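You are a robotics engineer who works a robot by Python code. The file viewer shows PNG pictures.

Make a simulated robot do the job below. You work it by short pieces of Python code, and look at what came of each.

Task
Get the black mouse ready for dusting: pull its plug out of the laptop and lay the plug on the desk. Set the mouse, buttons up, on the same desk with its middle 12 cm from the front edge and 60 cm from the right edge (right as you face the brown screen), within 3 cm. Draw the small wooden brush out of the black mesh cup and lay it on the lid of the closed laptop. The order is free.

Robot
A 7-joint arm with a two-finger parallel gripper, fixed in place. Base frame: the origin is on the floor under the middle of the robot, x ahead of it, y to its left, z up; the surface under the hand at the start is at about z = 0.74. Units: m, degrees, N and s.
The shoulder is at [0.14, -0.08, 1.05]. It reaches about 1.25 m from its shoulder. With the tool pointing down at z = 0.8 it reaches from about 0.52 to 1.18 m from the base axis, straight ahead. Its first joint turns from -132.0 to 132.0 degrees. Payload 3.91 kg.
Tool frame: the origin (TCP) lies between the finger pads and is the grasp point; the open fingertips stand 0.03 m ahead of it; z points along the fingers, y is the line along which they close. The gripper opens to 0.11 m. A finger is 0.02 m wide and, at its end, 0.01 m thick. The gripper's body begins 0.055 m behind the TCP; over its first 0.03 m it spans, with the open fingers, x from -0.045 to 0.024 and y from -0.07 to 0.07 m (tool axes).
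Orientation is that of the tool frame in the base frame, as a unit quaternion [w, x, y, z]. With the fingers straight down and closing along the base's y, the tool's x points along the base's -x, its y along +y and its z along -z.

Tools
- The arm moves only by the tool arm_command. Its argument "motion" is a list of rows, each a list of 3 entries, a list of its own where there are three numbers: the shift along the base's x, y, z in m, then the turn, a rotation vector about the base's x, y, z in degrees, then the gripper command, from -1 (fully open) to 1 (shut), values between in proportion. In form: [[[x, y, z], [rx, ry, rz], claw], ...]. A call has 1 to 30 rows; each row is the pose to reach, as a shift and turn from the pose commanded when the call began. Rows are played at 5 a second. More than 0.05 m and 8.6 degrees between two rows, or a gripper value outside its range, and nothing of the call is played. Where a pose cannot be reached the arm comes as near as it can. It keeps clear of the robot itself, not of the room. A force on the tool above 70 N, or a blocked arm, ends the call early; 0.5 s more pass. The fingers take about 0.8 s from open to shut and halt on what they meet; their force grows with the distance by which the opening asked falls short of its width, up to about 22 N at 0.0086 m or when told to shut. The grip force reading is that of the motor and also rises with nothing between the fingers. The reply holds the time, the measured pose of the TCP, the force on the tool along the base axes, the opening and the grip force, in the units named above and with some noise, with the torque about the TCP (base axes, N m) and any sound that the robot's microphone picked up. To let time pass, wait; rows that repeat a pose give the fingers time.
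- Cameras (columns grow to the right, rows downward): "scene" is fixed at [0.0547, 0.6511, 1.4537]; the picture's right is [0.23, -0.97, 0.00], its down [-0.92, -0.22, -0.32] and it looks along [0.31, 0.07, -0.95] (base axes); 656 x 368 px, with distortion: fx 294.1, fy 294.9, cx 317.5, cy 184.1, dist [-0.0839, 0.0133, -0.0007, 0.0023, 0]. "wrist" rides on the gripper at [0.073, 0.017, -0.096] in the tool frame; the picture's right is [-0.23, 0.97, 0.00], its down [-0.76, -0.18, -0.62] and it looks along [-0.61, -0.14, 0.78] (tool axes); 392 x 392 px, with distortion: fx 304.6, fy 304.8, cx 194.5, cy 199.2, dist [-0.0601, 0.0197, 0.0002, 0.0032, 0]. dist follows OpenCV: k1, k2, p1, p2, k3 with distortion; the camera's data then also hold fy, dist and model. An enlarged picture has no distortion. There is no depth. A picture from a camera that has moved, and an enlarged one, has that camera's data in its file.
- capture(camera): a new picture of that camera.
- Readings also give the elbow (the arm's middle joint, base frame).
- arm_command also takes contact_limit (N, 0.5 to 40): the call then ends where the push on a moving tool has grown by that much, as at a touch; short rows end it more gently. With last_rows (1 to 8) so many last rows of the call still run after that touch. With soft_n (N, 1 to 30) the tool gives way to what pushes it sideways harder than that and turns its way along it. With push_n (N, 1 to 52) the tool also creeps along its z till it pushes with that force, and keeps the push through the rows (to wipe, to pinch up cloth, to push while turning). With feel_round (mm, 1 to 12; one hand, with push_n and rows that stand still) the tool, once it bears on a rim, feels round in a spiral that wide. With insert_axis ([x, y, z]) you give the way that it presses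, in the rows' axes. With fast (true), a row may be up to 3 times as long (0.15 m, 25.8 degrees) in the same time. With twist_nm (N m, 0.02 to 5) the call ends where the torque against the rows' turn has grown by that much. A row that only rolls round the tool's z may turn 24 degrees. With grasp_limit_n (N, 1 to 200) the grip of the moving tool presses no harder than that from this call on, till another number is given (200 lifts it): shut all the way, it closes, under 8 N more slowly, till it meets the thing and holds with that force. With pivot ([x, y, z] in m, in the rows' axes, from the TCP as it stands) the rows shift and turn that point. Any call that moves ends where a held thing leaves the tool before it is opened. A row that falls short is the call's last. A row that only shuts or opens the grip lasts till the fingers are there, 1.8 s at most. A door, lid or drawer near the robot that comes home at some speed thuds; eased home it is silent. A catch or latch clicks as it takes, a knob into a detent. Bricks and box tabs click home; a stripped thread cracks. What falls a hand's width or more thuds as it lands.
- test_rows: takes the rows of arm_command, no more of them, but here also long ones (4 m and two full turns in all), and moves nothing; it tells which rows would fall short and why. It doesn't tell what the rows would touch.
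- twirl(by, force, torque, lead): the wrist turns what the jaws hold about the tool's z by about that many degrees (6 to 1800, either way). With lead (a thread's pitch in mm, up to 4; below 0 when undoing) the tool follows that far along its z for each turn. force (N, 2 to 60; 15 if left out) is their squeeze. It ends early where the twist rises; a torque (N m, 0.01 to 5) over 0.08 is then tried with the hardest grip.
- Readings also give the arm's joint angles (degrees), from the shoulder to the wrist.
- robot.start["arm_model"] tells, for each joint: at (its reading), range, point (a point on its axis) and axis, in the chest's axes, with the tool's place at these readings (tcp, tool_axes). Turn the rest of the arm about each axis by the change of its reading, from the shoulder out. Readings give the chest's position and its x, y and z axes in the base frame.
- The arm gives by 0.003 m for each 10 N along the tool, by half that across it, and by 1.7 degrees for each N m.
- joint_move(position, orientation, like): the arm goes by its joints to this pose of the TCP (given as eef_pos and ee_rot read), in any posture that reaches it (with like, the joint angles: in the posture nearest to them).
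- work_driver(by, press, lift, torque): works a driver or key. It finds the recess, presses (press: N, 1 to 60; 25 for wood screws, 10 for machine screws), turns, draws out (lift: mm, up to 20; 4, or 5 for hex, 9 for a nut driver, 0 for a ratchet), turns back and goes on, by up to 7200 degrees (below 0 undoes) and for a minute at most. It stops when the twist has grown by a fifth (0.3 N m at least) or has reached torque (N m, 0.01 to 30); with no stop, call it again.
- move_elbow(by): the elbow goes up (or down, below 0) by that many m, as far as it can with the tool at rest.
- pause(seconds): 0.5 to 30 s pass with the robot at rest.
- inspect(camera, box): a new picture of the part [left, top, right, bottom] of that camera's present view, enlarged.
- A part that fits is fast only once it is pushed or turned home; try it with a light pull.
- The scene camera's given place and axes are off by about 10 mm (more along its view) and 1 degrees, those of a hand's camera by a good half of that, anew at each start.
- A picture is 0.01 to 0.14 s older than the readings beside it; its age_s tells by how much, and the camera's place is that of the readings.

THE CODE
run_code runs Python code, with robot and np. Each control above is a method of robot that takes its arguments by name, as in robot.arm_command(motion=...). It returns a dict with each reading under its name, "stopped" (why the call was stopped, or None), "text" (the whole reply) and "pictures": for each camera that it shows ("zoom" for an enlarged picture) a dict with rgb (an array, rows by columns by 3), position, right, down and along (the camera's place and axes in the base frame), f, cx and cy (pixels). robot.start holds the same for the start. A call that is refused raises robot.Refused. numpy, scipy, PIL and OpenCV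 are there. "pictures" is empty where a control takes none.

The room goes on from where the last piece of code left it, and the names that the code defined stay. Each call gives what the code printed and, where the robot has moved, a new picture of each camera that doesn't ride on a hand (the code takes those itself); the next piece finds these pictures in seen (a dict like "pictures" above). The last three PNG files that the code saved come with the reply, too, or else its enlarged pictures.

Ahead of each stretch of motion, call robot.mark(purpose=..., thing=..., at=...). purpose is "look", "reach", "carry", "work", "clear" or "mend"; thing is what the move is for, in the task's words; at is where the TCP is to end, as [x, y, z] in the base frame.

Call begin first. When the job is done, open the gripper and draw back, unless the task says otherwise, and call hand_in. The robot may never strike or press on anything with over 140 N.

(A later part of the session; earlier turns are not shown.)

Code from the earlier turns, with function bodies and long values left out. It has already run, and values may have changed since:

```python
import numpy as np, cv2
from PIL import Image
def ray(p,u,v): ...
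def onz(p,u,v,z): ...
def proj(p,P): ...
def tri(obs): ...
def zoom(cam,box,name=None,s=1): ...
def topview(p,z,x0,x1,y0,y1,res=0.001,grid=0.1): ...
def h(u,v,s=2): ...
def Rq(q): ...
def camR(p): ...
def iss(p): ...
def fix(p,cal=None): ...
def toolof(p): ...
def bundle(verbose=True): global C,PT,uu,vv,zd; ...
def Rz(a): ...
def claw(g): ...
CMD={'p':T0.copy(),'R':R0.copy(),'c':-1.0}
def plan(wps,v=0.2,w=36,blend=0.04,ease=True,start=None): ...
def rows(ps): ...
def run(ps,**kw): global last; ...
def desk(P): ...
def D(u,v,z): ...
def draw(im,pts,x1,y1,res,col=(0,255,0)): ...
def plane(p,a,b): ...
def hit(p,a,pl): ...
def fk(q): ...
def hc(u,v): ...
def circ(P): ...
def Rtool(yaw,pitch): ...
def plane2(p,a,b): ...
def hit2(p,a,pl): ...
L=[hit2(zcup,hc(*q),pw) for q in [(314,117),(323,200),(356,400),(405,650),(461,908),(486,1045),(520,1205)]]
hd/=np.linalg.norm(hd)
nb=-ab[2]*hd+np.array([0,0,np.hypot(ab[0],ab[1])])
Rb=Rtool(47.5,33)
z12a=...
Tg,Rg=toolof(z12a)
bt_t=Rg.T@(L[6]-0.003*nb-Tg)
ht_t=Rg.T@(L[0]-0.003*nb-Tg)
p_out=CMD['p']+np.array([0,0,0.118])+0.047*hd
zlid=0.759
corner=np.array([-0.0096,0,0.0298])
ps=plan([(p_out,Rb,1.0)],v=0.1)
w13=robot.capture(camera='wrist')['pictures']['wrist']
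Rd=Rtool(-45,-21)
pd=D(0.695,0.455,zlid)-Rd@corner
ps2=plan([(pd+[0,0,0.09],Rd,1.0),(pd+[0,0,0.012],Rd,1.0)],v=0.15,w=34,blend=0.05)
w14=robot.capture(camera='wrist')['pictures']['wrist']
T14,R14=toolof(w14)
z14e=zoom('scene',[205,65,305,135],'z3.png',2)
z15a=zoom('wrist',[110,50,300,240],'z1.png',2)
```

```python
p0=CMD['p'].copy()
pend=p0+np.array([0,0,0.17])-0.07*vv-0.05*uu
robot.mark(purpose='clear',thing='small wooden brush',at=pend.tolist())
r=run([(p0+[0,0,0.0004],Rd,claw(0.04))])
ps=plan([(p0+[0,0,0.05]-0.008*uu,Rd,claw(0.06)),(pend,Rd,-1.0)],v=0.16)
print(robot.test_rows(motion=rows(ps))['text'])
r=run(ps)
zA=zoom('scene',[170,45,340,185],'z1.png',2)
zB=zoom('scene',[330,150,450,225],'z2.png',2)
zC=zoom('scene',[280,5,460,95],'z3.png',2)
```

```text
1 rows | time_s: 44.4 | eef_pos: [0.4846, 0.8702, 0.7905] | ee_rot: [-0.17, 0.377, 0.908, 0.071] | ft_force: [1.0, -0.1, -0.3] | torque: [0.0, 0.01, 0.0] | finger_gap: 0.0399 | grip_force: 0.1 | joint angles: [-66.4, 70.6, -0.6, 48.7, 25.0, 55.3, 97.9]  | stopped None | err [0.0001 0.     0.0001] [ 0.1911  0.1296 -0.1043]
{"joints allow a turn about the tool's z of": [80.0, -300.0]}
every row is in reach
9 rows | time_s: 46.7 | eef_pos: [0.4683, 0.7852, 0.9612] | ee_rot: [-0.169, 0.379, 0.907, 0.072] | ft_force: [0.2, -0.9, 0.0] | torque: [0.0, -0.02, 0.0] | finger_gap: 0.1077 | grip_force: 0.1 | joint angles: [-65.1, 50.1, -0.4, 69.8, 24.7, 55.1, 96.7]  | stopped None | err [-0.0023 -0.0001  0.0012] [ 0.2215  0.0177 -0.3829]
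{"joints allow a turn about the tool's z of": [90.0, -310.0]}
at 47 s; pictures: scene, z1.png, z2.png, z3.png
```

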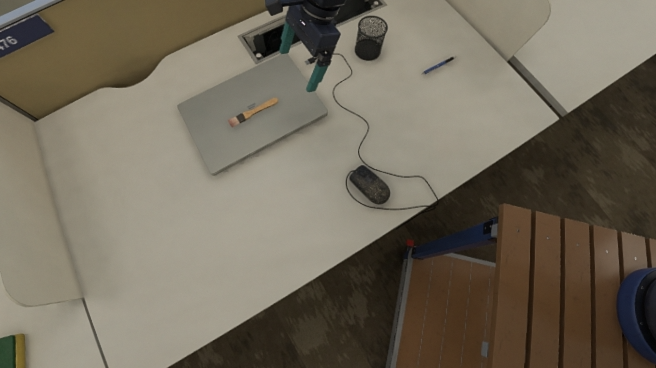

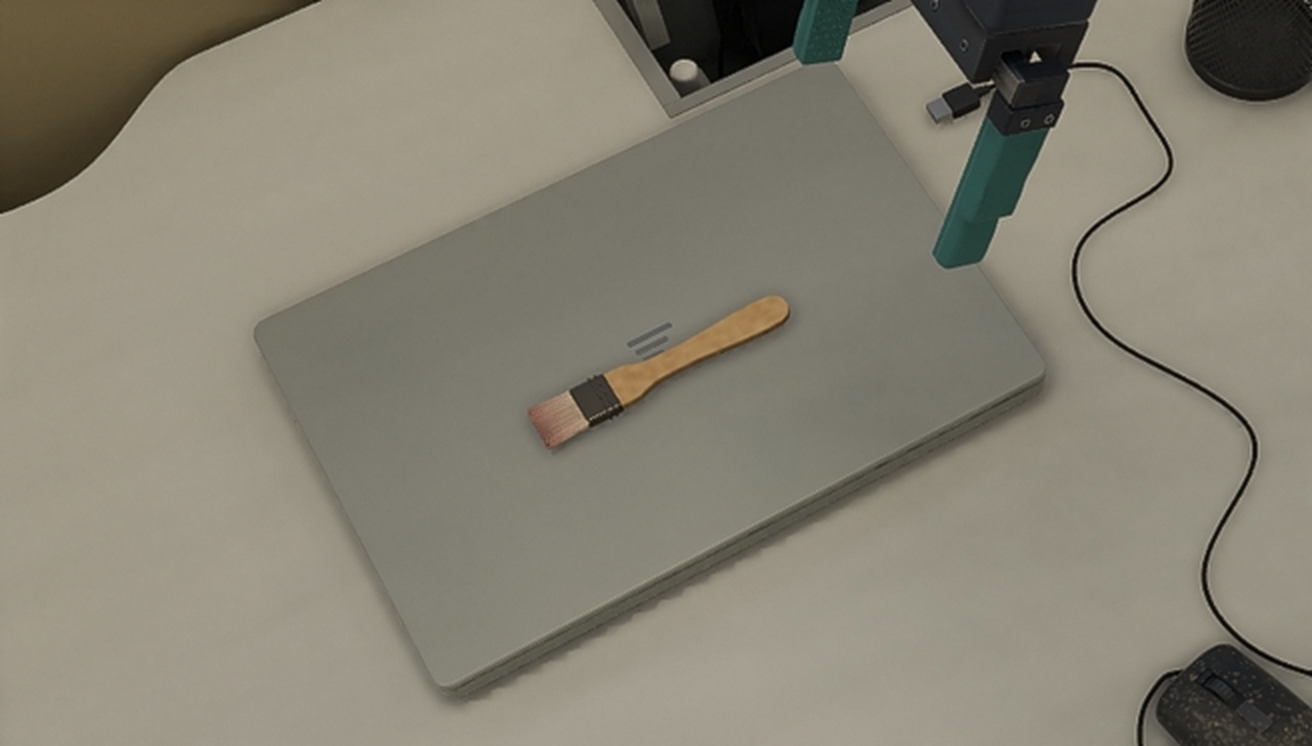

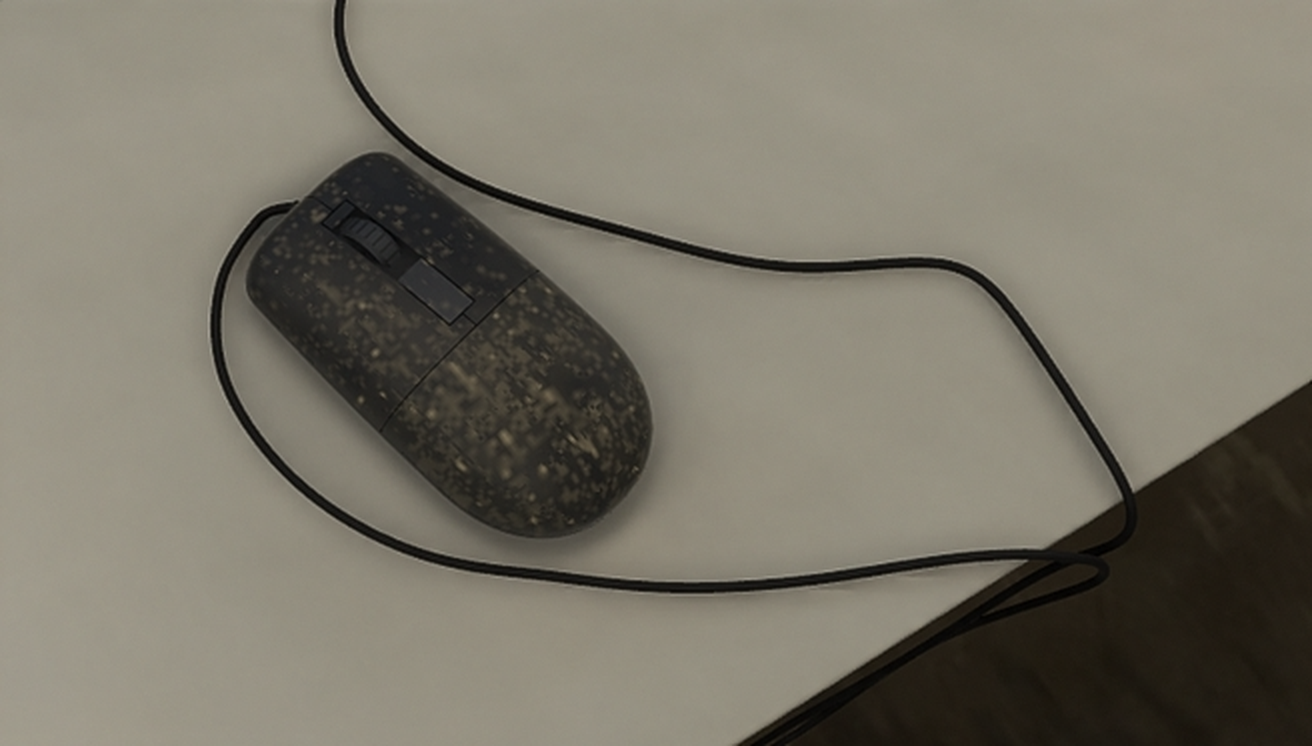

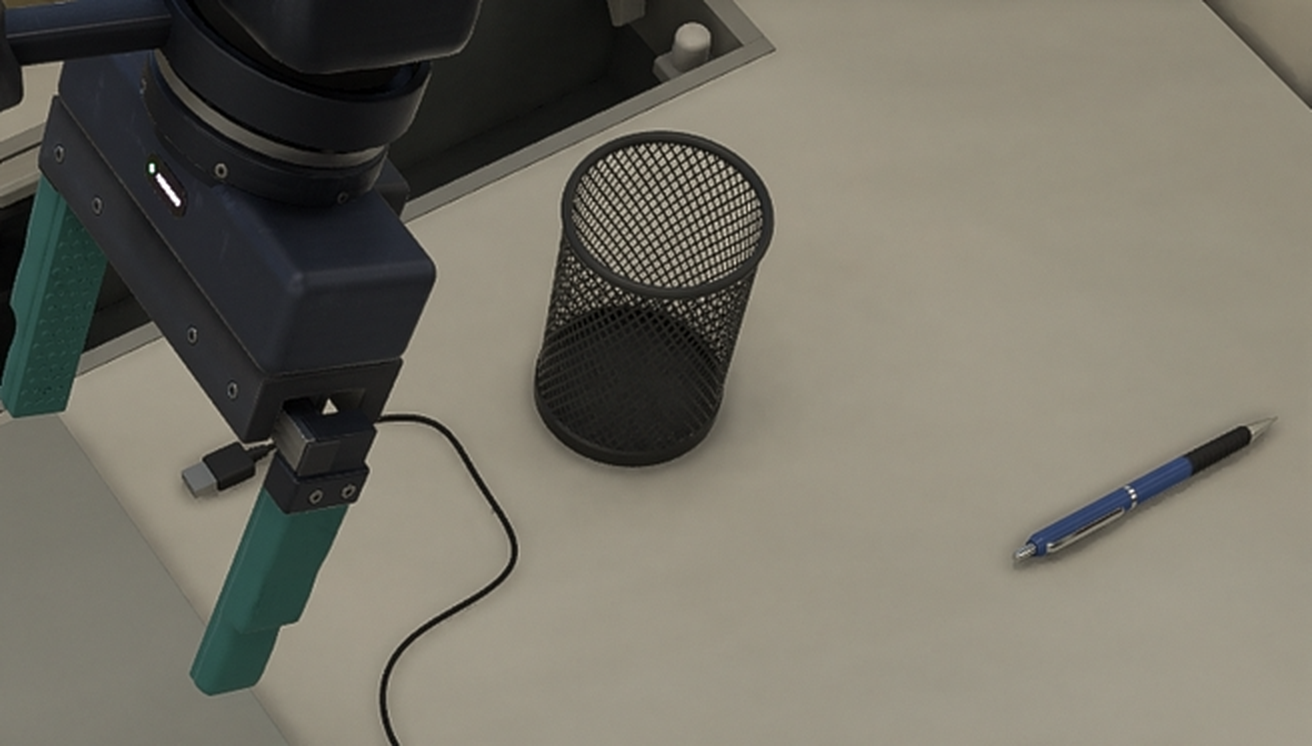

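```python
print('mouse (from right, from front)',desk(onz(fix(zB),*h(463,353),zd+0.015))[:2])
print('front edge check',[desk(onz(fix(zB),*h(*q),zd))[1] for q in [(1310,381),(735,745)]])
print('plug tip',desk(onz(fix(zC),*h(188,484),zd+0.005)))
```

```text
mouse (from right, from front) [0.6057 0.1161]
front edge check [np.float64(-0.0007213070540883016), np.float64(-0.0010593585466917323)]
plug tip [0.5521 0.5353 0.005 ]
at 47 s; pictures: none, as the robot has not moved
```

Request:
hand_in()

```text
Handed in.
```

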